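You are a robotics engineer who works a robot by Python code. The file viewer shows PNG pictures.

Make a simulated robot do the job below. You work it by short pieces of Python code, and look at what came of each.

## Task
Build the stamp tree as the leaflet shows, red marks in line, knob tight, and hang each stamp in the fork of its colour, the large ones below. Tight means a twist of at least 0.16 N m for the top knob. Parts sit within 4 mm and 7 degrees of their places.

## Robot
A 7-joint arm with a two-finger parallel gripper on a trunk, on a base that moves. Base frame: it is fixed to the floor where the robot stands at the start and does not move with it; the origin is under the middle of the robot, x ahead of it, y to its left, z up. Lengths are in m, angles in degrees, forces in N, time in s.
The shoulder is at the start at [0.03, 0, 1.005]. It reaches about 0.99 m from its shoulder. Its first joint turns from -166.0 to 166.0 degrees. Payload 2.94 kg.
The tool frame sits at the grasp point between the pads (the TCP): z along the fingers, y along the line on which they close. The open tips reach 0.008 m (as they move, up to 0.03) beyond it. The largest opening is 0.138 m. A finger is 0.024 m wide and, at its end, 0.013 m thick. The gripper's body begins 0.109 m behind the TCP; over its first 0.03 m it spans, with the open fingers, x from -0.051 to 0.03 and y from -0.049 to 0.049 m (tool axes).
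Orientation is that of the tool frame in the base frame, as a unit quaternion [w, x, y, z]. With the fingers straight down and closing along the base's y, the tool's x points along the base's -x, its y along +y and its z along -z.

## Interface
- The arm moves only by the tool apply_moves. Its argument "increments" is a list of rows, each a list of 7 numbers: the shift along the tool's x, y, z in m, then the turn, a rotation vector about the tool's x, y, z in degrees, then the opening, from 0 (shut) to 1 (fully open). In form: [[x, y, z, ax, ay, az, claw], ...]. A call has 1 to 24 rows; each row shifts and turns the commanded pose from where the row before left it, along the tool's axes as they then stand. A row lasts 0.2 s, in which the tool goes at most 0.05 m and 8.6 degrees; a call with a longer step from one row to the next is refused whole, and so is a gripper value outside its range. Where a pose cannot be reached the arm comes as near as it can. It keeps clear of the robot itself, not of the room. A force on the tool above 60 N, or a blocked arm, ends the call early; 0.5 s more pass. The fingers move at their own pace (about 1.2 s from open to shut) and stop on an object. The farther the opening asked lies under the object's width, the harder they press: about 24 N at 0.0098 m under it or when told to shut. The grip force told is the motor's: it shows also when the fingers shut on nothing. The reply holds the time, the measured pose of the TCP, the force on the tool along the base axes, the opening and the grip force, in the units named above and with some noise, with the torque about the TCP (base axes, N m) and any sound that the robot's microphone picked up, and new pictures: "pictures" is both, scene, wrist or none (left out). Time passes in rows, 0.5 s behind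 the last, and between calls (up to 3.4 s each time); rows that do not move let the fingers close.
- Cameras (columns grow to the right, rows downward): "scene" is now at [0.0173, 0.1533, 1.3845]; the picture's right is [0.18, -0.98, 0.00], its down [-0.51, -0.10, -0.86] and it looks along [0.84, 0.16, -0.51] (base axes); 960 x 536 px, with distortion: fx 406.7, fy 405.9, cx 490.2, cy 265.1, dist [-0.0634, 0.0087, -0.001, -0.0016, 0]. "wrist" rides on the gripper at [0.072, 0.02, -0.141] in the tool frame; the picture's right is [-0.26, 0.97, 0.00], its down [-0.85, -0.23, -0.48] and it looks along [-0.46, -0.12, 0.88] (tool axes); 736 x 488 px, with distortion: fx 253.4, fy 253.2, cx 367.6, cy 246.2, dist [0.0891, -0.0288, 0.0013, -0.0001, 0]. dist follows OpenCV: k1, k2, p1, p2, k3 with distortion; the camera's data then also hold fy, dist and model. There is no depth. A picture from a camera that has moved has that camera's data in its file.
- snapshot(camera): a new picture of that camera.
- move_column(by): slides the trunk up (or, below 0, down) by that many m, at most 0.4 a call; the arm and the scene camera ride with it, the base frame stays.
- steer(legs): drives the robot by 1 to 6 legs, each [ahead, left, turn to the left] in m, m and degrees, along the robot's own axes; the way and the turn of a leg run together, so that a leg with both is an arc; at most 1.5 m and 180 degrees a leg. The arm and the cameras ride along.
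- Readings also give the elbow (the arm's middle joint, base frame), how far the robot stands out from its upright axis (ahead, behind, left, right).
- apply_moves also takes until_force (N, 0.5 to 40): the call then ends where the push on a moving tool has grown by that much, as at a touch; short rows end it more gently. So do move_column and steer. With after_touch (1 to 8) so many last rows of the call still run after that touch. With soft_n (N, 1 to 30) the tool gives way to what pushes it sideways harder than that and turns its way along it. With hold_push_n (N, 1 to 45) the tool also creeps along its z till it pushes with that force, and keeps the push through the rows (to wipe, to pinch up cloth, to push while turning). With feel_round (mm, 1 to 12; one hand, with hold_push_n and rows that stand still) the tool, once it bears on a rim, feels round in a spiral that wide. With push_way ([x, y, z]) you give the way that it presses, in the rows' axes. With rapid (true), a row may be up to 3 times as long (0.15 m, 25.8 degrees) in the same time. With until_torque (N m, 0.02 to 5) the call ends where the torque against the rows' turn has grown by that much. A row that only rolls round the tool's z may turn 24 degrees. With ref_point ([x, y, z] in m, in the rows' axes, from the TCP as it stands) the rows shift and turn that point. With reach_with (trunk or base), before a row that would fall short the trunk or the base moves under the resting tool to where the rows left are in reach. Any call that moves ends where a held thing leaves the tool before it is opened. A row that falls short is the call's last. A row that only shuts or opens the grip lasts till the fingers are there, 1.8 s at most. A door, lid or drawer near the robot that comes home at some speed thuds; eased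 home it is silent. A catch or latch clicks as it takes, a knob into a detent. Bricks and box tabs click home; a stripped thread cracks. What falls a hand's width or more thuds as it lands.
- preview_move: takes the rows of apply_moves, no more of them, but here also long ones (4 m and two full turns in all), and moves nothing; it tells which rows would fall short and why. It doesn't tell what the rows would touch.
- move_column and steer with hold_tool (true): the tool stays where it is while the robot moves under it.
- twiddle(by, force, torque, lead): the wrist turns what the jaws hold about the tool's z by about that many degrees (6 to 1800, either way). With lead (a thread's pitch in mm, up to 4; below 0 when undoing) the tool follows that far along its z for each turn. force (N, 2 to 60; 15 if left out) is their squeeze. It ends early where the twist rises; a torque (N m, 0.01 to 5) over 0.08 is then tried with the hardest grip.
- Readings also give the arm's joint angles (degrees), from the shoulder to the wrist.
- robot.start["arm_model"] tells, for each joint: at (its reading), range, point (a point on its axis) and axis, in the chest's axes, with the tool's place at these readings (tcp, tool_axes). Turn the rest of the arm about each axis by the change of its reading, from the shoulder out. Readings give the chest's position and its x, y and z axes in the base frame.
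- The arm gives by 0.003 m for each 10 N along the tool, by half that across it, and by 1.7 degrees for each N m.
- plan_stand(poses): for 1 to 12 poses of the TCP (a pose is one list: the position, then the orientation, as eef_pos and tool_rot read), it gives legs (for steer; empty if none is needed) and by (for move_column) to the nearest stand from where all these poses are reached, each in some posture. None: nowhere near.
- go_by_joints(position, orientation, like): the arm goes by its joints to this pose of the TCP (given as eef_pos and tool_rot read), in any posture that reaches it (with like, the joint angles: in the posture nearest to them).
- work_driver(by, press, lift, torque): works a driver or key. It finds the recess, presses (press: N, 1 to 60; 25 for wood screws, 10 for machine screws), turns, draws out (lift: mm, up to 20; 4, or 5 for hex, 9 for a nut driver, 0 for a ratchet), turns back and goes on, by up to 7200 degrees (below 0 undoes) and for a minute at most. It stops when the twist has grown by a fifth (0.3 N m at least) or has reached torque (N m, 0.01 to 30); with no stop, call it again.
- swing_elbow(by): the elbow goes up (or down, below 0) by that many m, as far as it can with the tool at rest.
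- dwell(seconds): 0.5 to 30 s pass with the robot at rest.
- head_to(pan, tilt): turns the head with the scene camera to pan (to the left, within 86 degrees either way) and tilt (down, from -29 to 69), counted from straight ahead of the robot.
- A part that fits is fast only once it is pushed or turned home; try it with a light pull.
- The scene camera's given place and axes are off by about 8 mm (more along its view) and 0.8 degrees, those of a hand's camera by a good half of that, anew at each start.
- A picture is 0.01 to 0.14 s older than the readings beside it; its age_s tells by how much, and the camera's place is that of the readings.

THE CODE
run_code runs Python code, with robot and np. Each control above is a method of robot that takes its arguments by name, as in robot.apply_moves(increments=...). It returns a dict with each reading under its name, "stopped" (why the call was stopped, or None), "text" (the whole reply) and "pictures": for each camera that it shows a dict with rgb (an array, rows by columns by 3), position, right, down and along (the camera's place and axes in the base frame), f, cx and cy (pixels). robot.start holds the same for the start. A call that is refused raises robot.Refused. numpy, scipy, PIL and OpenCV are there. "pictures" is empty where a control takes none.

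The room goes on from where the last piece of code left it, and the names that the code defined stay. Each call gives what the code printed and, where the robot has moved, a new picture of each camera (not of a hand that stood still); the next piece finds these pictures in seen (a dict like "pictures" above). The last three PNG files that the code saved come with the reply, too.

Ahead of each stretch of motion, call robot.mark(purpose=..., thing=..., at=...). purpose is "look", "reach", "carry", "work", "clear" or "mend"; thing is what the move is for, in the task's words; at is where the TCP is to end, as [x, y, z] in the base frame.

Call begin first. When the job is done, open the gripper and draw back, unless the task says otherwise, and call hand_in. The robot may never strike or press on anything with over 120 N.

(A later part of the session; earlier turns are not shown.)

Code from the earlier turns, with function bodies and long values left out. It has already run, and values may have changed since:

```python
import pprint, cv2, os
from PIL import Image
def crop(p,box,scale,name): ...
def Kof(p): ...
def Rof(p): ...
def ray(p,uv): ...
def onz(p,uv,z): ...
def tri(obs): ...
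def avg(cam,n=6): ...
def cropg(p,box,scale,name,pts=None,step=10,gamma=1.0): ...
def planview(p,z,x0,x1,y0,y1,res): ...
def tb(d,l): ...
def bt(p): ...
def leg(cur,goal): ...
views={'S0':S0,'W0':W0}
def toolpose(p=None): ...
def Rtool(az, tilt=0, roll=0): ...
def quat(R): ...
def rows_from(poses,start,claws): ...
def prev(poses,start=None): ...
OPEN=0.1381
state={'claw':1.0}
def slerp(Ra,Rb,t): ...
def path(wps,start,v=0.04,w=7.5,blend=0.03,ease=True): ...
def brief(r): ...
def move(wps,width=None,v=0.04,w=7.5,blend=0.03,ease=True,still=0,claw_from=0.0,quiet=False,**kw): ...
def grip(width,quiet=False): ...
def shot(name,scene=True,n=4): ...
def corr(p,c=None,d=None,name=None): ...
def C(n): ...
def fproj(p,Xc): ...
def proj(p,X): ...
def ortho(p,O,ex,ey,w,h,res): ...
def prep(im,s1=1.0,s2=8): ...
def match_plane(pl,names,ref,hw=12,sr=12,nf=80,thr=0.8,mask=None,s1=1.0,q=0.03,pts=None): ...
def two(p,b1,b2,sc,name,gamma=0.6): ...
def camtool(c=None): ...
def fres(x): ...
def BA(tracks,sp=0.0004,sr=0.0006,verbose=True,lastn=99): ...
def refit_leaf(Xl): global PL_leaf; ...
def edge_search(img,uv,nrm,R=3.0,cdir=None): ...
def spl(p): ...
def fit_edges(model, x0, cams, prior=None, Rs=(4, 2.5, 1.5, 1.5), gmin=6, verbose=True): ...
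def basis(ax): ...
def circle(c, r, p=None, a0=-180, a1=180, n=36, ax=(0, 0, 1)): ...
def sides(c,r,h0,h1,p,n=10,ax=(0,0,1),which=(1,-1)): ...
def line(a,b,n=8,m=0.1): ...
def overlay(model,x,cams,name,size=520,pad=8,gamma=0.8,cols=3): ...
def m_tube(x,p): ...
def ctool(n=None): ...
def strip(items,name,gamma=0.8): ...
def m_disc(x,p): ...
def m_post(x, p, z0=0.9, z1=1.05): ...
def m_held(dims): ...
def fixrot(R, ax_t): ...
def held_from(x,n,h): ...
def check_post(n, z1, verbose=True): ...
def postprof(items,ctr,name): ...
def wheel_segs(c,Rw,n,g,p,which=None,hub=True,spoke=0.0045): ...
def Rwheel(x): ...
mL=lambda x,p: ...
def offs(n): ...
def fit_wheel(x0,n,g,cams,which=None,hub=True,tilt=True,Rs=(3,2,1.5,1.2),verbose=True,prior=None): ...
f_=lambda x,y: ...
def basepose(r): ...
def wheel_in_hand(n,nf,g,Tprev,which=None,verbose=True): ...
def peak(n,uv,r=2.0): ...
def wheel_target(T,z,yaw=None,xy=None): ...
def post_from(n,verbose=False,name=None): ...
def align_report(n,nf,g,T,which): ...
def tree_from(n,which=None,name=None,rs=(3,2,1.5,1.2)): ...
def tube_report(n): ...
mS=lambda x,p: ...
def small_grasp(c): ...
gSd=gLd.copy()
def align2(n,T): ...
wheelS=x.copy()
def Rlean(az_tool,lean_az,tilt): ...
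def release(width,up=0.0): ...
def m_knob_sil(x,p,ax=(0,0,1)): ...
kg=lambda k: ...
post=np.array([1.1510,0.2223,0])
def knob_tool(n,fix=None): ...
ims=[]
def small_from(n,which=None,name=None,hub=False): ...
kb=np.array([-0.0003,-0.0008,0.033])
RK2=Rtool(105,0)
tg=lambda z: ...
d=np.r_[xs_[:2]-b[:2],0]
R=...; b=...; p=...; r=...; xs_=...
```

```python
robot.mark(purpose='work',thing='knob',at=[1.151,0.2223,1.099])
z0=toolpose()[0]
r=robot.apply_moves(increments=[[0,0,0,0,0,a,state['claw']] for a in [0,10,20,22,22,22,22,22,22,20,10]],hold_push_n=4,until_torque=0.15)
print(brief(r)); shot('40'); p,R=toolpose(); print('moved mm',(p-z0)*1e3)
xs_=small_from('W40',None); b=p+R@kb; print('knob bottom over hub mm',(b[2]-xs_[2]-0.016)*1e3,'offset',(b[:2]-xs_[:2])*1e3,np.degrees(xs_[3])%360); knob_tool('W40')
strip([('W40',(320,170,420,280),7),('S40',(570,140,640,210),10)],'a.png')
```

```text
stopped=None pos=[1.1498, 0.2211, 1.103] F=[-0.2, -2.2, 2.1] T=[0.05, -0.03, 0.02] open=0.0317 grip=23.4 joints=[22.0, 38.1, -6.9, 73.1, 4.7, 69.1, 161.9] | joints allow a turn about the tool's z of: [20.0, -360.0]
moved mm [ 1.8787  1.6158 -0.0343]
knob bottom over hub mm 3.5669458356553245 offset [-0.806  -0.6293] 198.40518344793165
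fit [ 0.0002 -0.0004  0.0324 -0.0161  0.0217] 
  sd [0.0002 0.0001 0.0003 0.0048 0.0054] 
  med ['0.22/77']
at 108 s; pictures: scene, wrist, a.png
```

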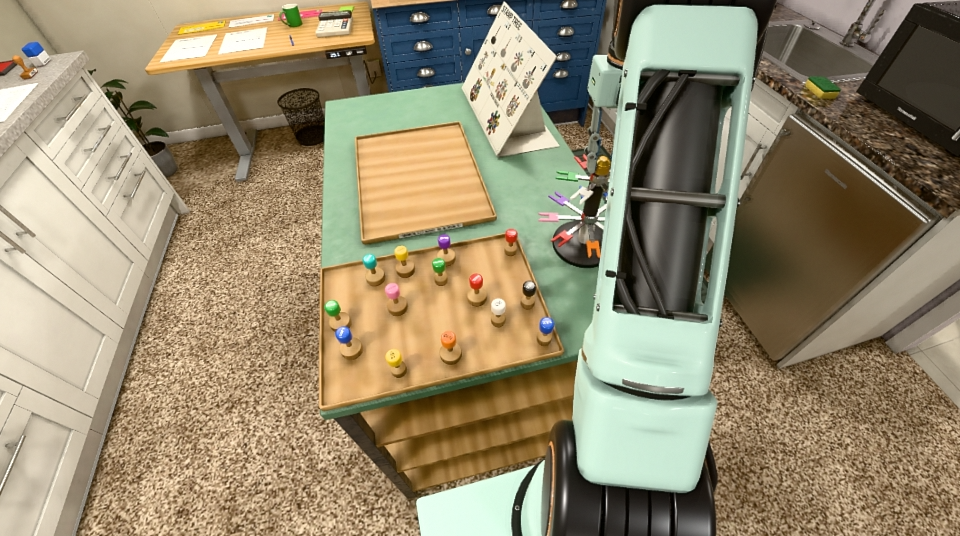

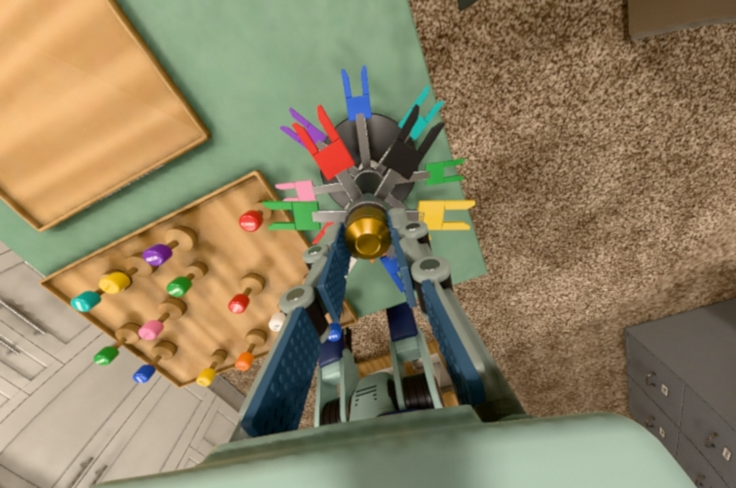

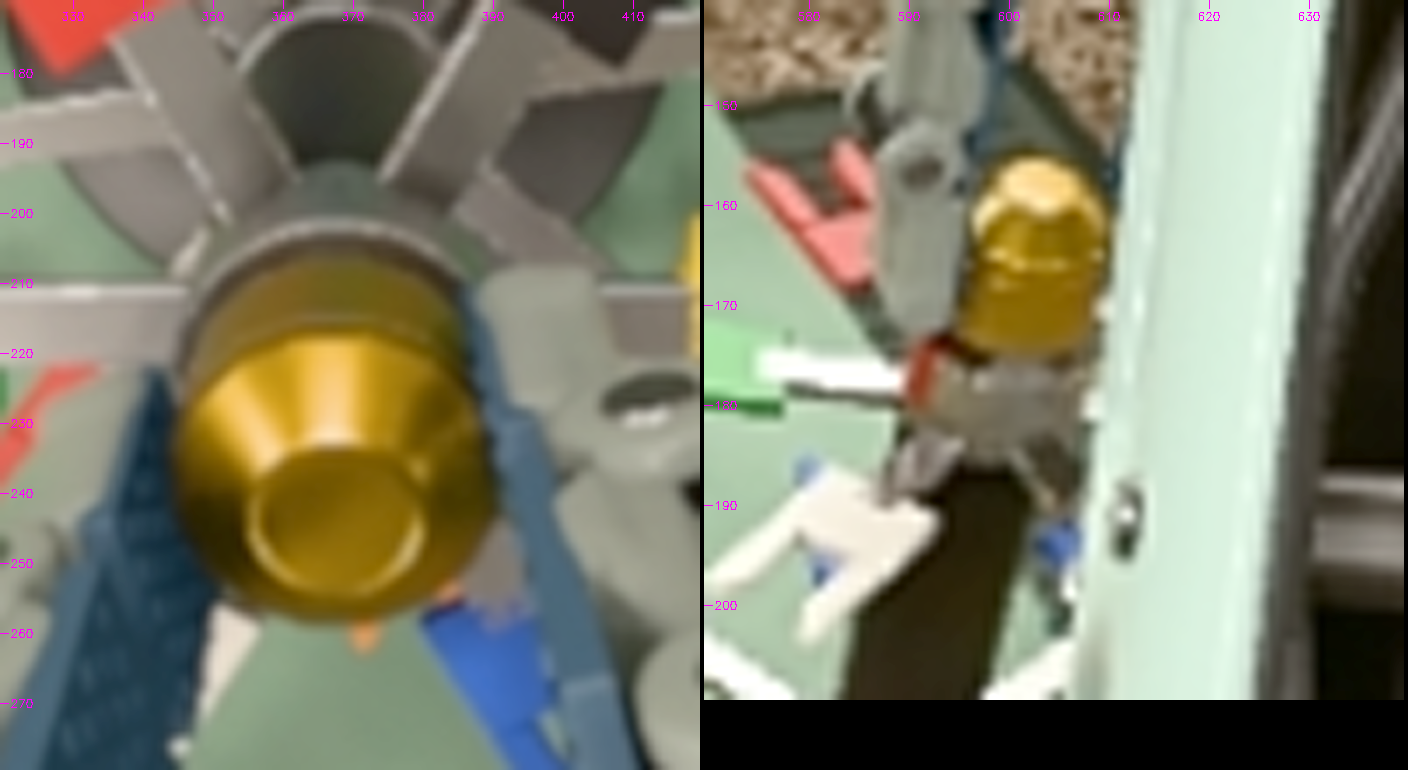

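```python
r=robot.twiddle(by=1800,force=15,torque=0.24,lead=1.25)
print(r['text']); state['claw']=r['opening']/OPEN
shot('41'); p,R=toolpose(); print(p,R[:,2])
xs_=small_from('W41',None); print('wheel',xs_,np.degrees(xs_[3])%360,post_from('W41')); kk,mk,ct=knob_tool('W41'); print('knob bottom over hub mm',((p+R@kk[:3])[2]-xs_[2]-0.016)*1e3)
strip([('W41',(320,170,420,280),7),('S41',(570,140,640,210),10)],'a.png')
```

```text
t: 173.9
eef_pos: [1.1504, 0.2215, 1.0994]
tool_rot: [-0.003, 0.692, 0.722, -0.001]
ft_force: [0.2, 1.0, 0.1]
mean force: [0.05, -0.05, 0.09]
ft_torque: [0.02, -0.01, -0.02]
opening: 0.0473
grasp_force: 0.0
joint angles: [5.7, 42.4, -34.9, 73.5, 24.4, 71.3, 150.5]
elbow: [1.0068, -0.0917, 1.4502]
trunk travel left (down, up): [-0.426, 0.027]
robot x, y, heading: [1.0364, -0.3811, 104.1]
stands out: [0.649, 0.283, 0.283, 0.314]
chest position: [1.0349, -0.3832, 1.2074]
chest axes: [[-0.2439, 0.9698, 0.0], [-0.9698, -0.2439, 0.0], [0.0, 0.0, 1.0]]
head pan, tilt: [-15.0, 50.0]
fingers rolled: 1080.0
strokes: 7
[1.1523 0.2233 1.0986] [-0.0044  0.0035 -1.    ]
wheel [ 1.1522  0.2225  1.0502 -2.8214] 198.34549705157028 [1.1521 0.2229 0.8614]
fit [ 0.001  -0.0004  0.029  -0.0025  0.0502] 
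  sd [0.0002 0.0001 0.0004 0.0067 0.0057] 
  med ['0.31/73']
knob bottom over hub mm 3.479800749796494
at 174 s; pictures: scene, wrist, a.png
```

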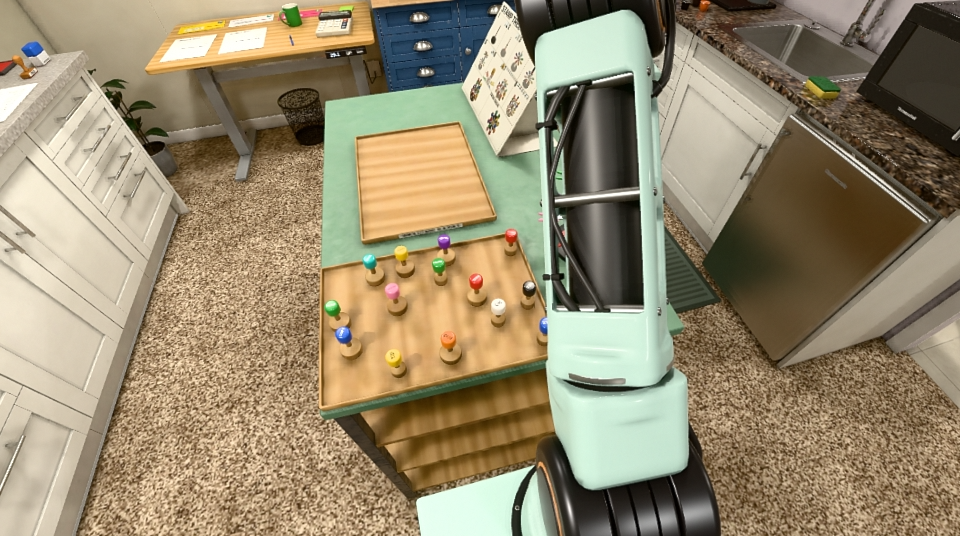

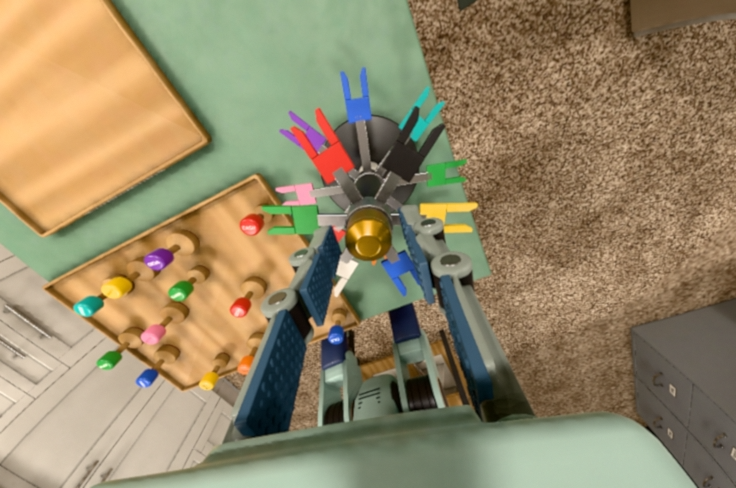

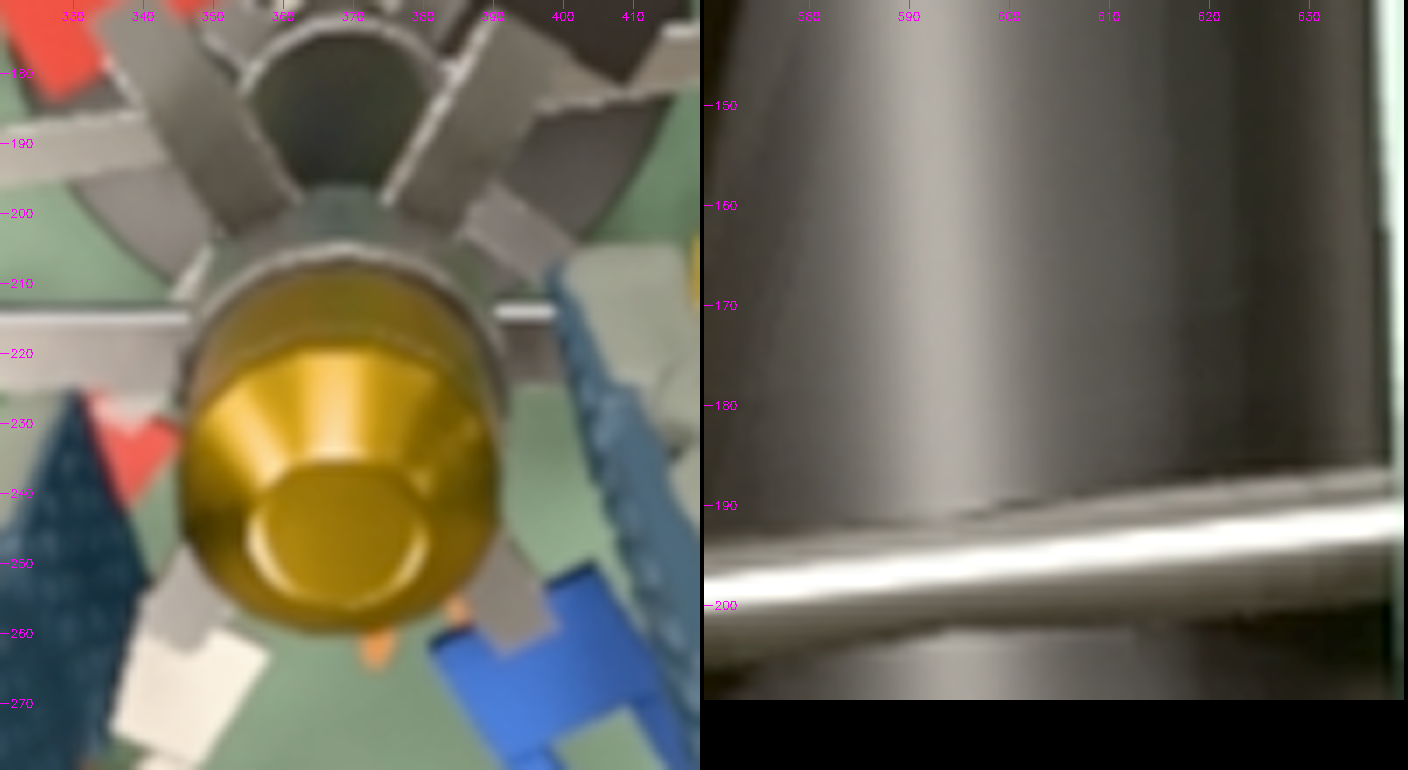

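```python
def knob_gap(n,name=None,verbose=False):
    xs_=small_from(n,None)
    def mk(x,p):
        c=np.array([x[0],x[1],xs_[2]+0.0156]); k=c+[0,0,x[2]]
        return [circle(c,0.0178,p,-55,55,20),circle(k+[0,0,0.0195],0.0158,p,110,250,20),circle(k+[0,0,0.0204],0.0155,p,-60,60,14),circle(k+[0,0,0.0272],0.0074,p,n=24)]
    x=fit_edges(mk,[xs_[0],xs_[1],0.002],[C(n)],Rs=(2,1.5,1,1),verbose=verbose)
    if name: overlay(mk,x,[C(n)],name,size=600)
    print(n,'gap mm %.2f'%(x[2]*1e3),'axis vs wheel',(x[:2]-xs_[:2])*1e3); return x
for n,nm in zip(['W39','W40','W41'],['a.png','b.png','c.png']): knob_gap(n,nm)
```

```text
W39 gap mm 6.52 axis vs wheel [-0.2471 -0.2534]
W40 gap mm 2.57 axis vs wheel [-0.1388 -1.1921]
W41 gap mm -0.64 axis vs wheel [-0.2528 -1.1601]
at 174 s; pictures: a.png, b.png, c.png
```

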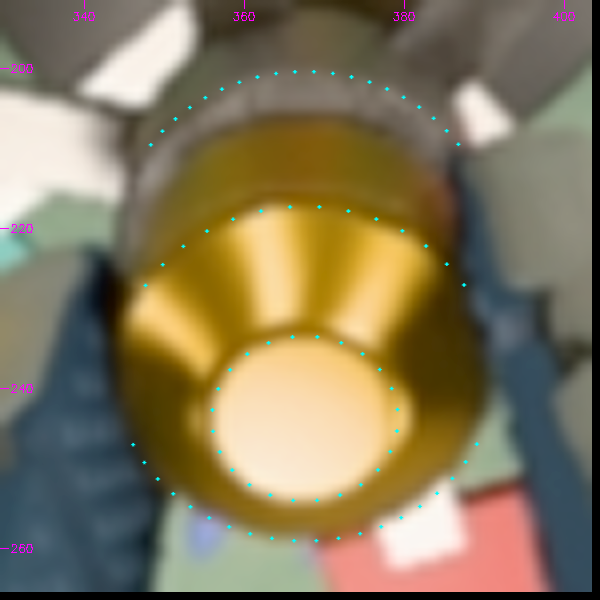

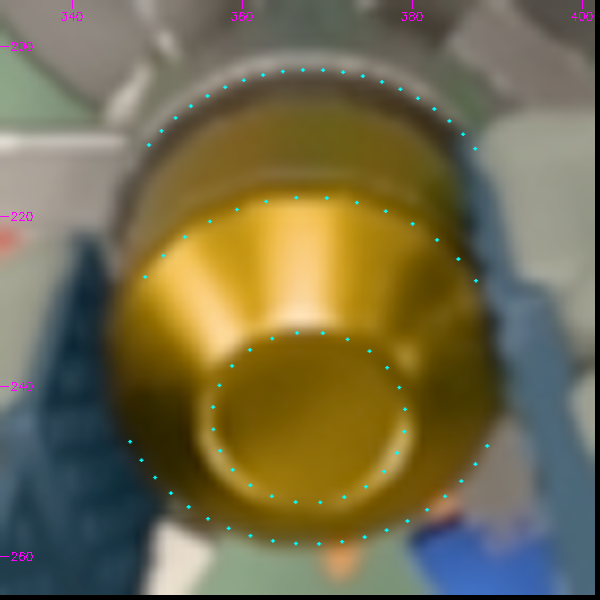

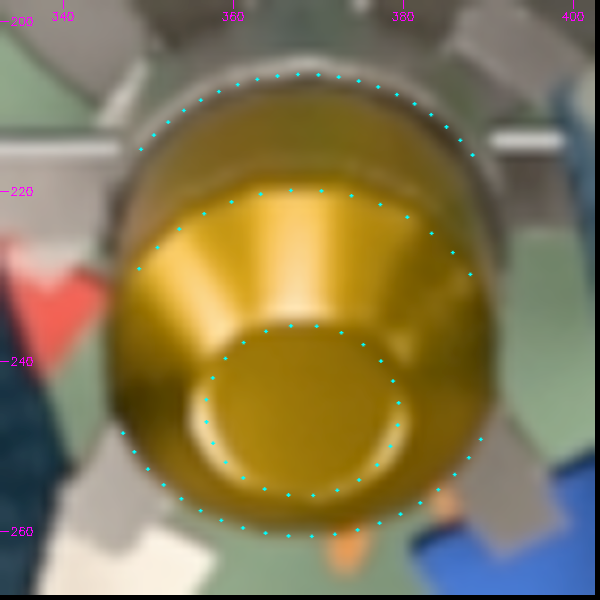

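```python
r=robot.twiddle(by=720,force=15,torque=0.24,lead=1.1)
print(r['text']); state['claw']=r['opening']/OPEN
shot('42'); p,R=toolpose(); print(p,R[:,2])
xs_=small_from('W42',None); print('wheel',xs_,np.degrees(xs_[3])%360,post_from('W42'),np.degrees(tree_from('W42')[3])%360); knob_gap('W42','a.png')
```

```text
t: 195.9
eef_pos: [1.15, 0.2219, 1.099]
tool_rot: [-0.006, 0.234, 0.972, 0.0]
ft_force: [0.6, 0.1, 0.1]
mean force: [-0.04, -0.2, -0.08]
ft_torque: [0.02, 0.0, -0.01]
opening: 0.0473
grasp_force: 0.0
joint angles: [12.2, 40.2, -23.6, 73.2, 16.7, 70.0, 94.7]
elbow: [1.0327, -0.0967, 1.4623]
trunk travel left (down, up): [-0.426, 0.027]
robot x, y, heading: [1.0364, -0.3811, 104.1]
stands out: [0.643, 0.283, 0.283, 0.314]
chest position: [1.0349, -0.3832, 1.2074]
chest axes: [[-0.2439, 0.9698, 0.0], [-0.9698, -0.2439, 0.0], [0.0, 0.0, 1.0]]
head pan, tilt: [-15.0, 50.0]
fingers rolled: 141.0
strokes: 3
stopped: the twist at the wrist rose to the torque asked for
[1.1484 0.224  1.0978] [-0.0112  0.0025 -0.9999]
wheel [ 1.1497  0.2233  1.0499 -2.821 ] 198.36723073124716 [1.1493 0.2237 0.8602] 198.51432007413555
W42 gap mm -1.54 axis vs wheel [ 0.8725 -0.874 ]
at 196 s; pictures: scene, wrist, a.png
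```

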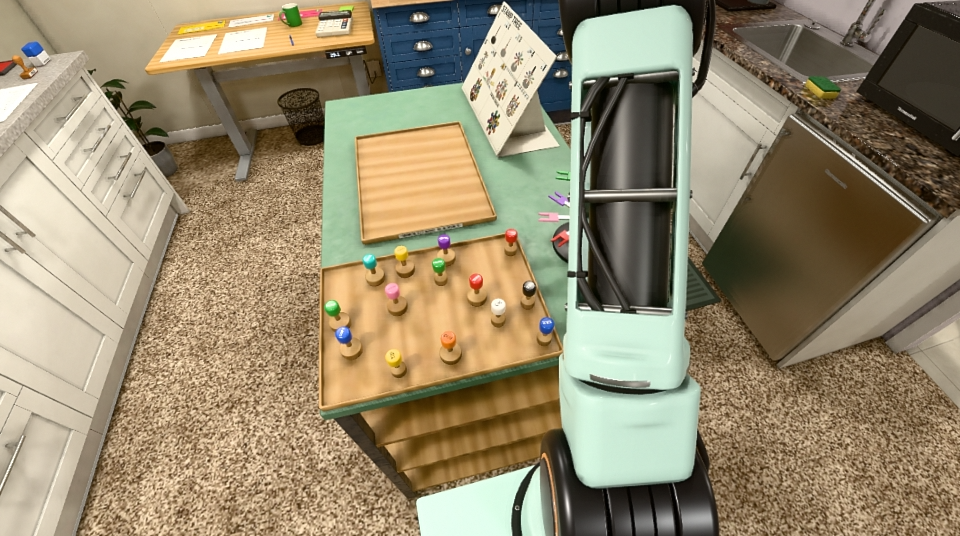

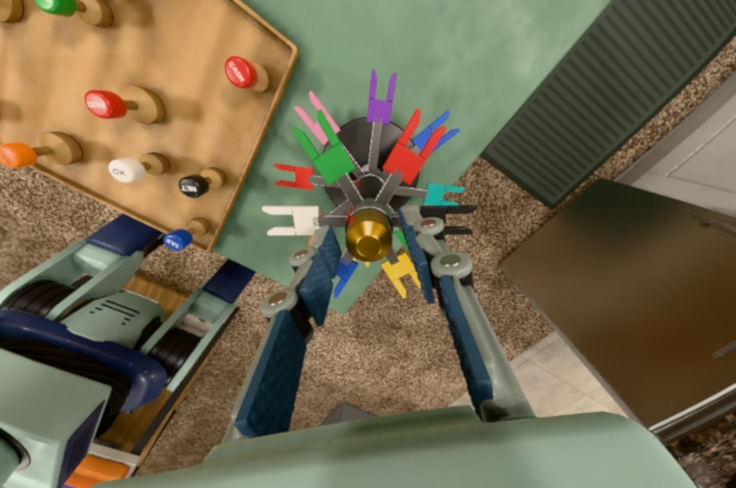

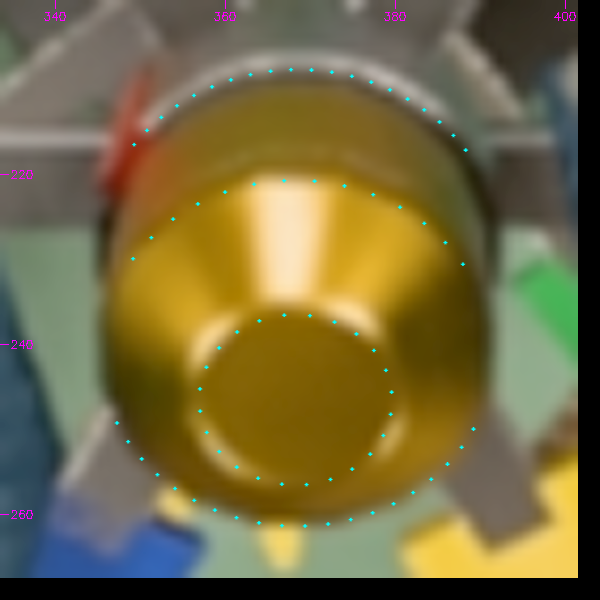

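```python
px={'tealL':(369.5,259.5),'yellowL':(401,250.5),'purpleL':(443.5,239),'greenS':(438,263),'redS':(511,233),'redL':(476,278),'pinkL':(392.5,288),'greenL':(332,305),'blueL':(343.5,333),'yellowS':(393.5,355),'orangeL':(448.5,337),'whiteS':(498.5,304),'blackS':(529,286),'blueS':(547,323)}
ST={k:onz(C('S25'),v,0.927) for k,v in px.items()}
cropg(views['W35'],(0,150,260,460),4,'a.png',step=20)
cropg(views['W4'],(0,60,220,290),4,'b.png',step=20)
cropg(views['W5'],(40,235,140,350),9,'c.png',step=20)
for k,v in ST.items(): print(k,v,bt(v))
```

```text
tealL [0.6941 0.1258 0.927 ] [0.1129 0.2687]
yellowL [0.7549 0.1491 0.927 ] [0.1776 0.2767]
purpleL [0.8403 0.18   0.927 ] [0.2678 0.2863]
greenS [0.8333 0.1143 0.927 ] [0.2454 0.2243]
redS [0.9824 0.195  0.927 ] [0.4094 0.267 ]
redL [0.9094 0.0752 0.927 ] [0.31   0.1681]
pinkL [0.7509 0.0536 0.927 ] [0.1509 0.1849]
greenL [0.6434 0.0158 0.927 ] [0.0375 0.1738]
blueL [ 0.6778 -0.044   0.927 ] [0.0566 0.1076]
yellowS [ 0.7721 -0.0873  0.927 ] [0.1379 0.0431]
orangeL [ 0.8631 -0.0537  0.927 ] [0.2342 0.054 ]
whiteS [0.9514 0.014  0.927 ] [0.3361 0.0986]
blackS [1.0103 0.0542 0.927 ] [0.403  0.1237]
blueS [ 1.0364 -0.0283  0.927 ] [0.4086 0.0373]
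at 196 s; pictures: a.png, b.png, c.png
```

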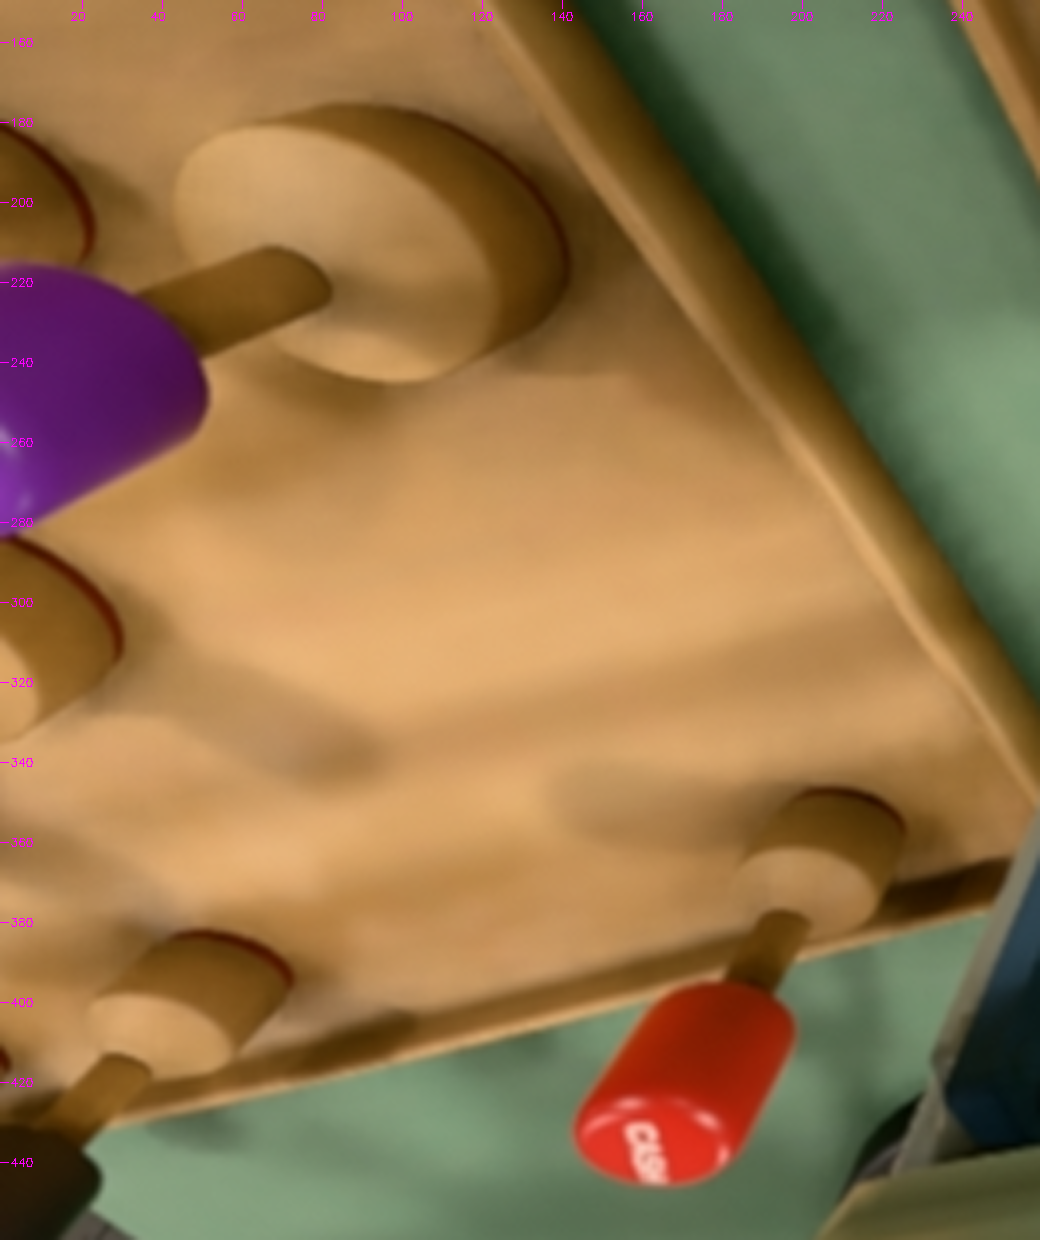

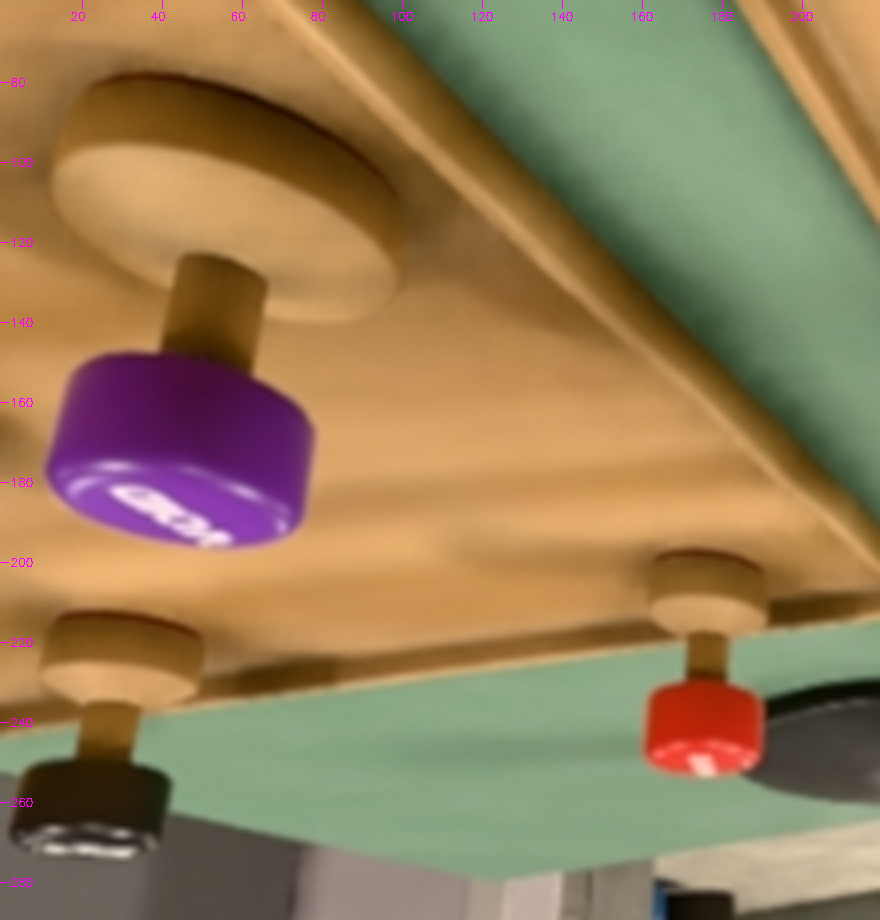

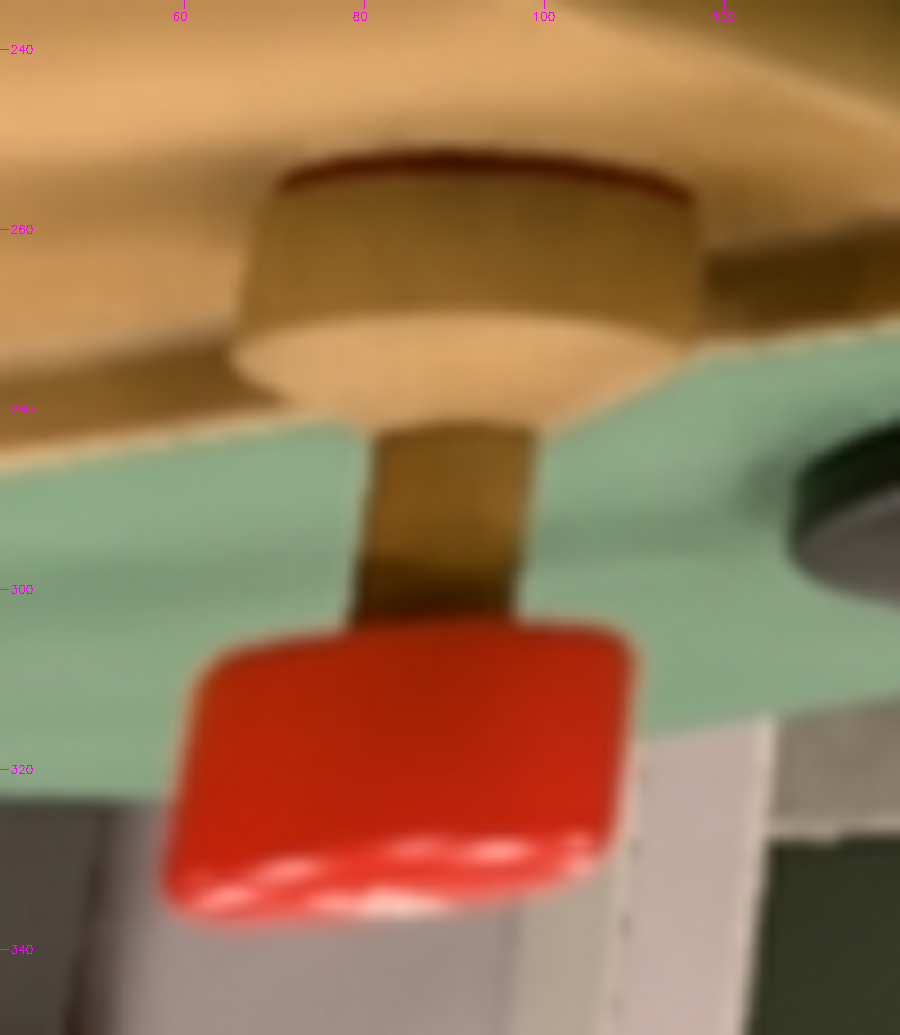

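```python
def m_stamp_full(x,p):
    # x,y,z0,rf,hf,rn,h0,h1,rh
    c=np.array([x[0],x[1],x[2]]);Z=np.array([0,0,1.]);rf,hf,rn,h0,h1,rh=x[3:9]
    return [circle(c+hf*Z,rf,p,-90,90,12),circle(c,rf-0.0005,p,-60,60,8),sides(c,rn,hf+0.008,hf+0.014,p,3),circle(c+(h0+0.0003)*Z,rh-0.0003,p,-70,70,12),sides(c,rh,h0+0.003,h1-0.003,p,5),circle(c+(h1-0.0005)*Z,rh-0.0006,p,110,250,12)]
cs=[C(n) for n in ['W5','W4','W35','W42','W26','W39']]
xr=fit_edges(m_stamp_full,[*ST['redS'][:2],0.866,0.013,0.014,0.0045,0.043,0.061,0.012],cs,Rs=(4,3,2,1.5,1.5)); overlay(m_stamp_full,xr,cs,'a.png',size=450)
cs=[C(n) for n in ['W4','W34','W35','W3','W39','W41']]
xq=fit_edges(m_stamp_full,[*ST['purpleL'][:2],0.866,0.021,0.014,0.0045,0.043,0.061,0.012],cs,Rs=(5,4,3,2,1.5,1.5)); overlay(m_stamp_full,xq,cs,'b.png',size=450)
print(xr*1000,xq*1000)
```

```text
fit [0.9829 0.1969 0.8671 0.0143 0.0154 0.0035 0.0406 0.0623 0.0112] 
  sd [0.0001 0.0001 0.0001 0.0001 0.0001 0.0001 0.0001 0.0001 0.    ] 
  med ['0.23/53', '0.25/51', '0.45/54', '0.54/50', '0.42/25', '0.71/44']
fit [0.8425 0.1771 0.8677 0.0207 0.0154 0.0048 0.0465 0.0582 0.0125] 
  sd [0.0001 0.0001 0.0002 0.0001 0.0001 0.0001 0.0002 0.0002 0.0001] 
  med ['0.32/53', '0.37/56', '0.47/23', '0.21/57', '0.72/32', '0.30/55']
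[982.8765 196.8968 867.0668  14.2906  15.3867   3.5088  40.6378  62.2615  11.2164] [842.4472 177.0729 867.7117  20.7311  15.3653   4.7632  46.5178  58.2436  12.4731]
at 196 s; pictures: a.png, b.png
```

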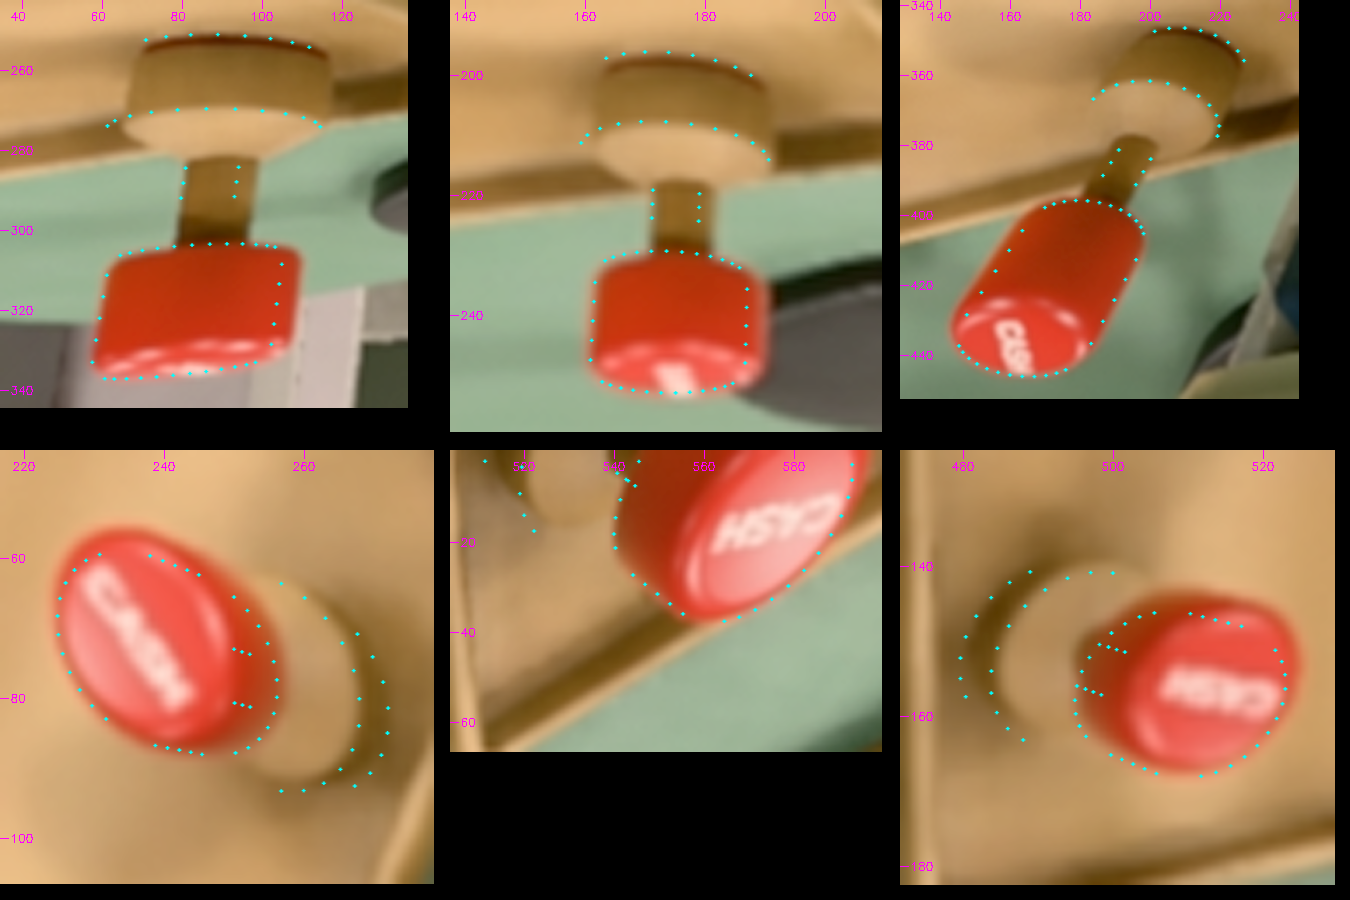

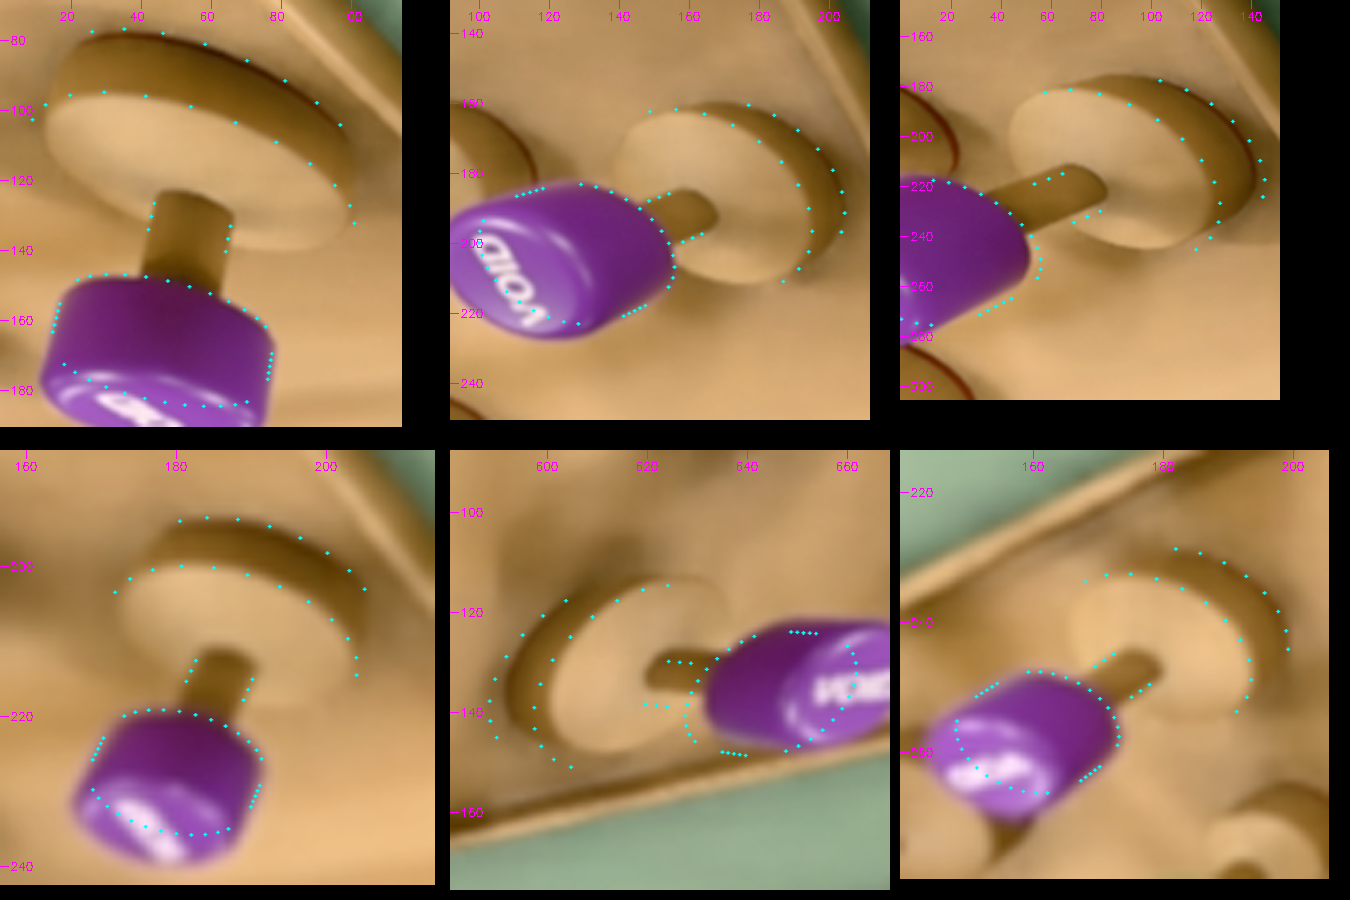

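```python
def fit_multi(model,x0,names,prior,Rs=(3,2,1.5,1.2),sv=0.0008,name=None,verbose=True):
    cs=[dict(C(n),idx=i) for i,n in enumerate(names)]; k=len(x0)
    def m(x,p):
        y=x[:k].copy(); y[:3]+=x[k+3*p['idx']:k+3*p['idx']+3]; return model(y,p)
    x=fit_edges(m,np.r_[x0,np.zeros(3*len(cs))],cs,prior=np.r_[prior,[sv]*3*len(cs)],Rs=Rs,verbose=False)
    if name: overlay(m,x,cs,name,size=450)
    if verbose: print((x[:k]*1e3).round(1),'view offsets',(x[k:]*1e3).round(1))
    return x[:k]
pr=[.01,.01,.0005]+[.003]*6
xr=fit_multi(m_stamp_full,[0.9825,0.1980,0.866,0.0135,0.016,0.0045,0.042,0.064,0.0128],['W5','W4','W35','W42','W34','W39'],pr,name='a.png')
xq=fit_multi(m_stamp_full,[0.8413,0.1768,0.866,0.020,0.016,0.0045,0.046,0.068,0.0128],['W4','W34','W35','W3','W39','W41'],pr,name='b.png')
```

```text
[983.1 197.2 866.4  13.6  15.5   4.8  41.9  62.1  12.5] view offsets [ 0.2  1.   0.4  0.6  0.8  0.5 -0.6 -0.8  0.2 -0.6  0.8  0.2  1.2  0.4 -0.6 -0.8 -2.3  0.3]
[842.1 176.4 866.1  19.5  15.5   4.9  48.6  68.1  12.6] view offsets [ 0.7  0.6  0.2 -0.1  1.3  0.2 -0.7 -0.8 -0.5  0.6  0.5 -0.6 -1.4 -2.   0.9  0.8  0.5 -0. ]
at 196 s; pictures: a.png, b.png
```

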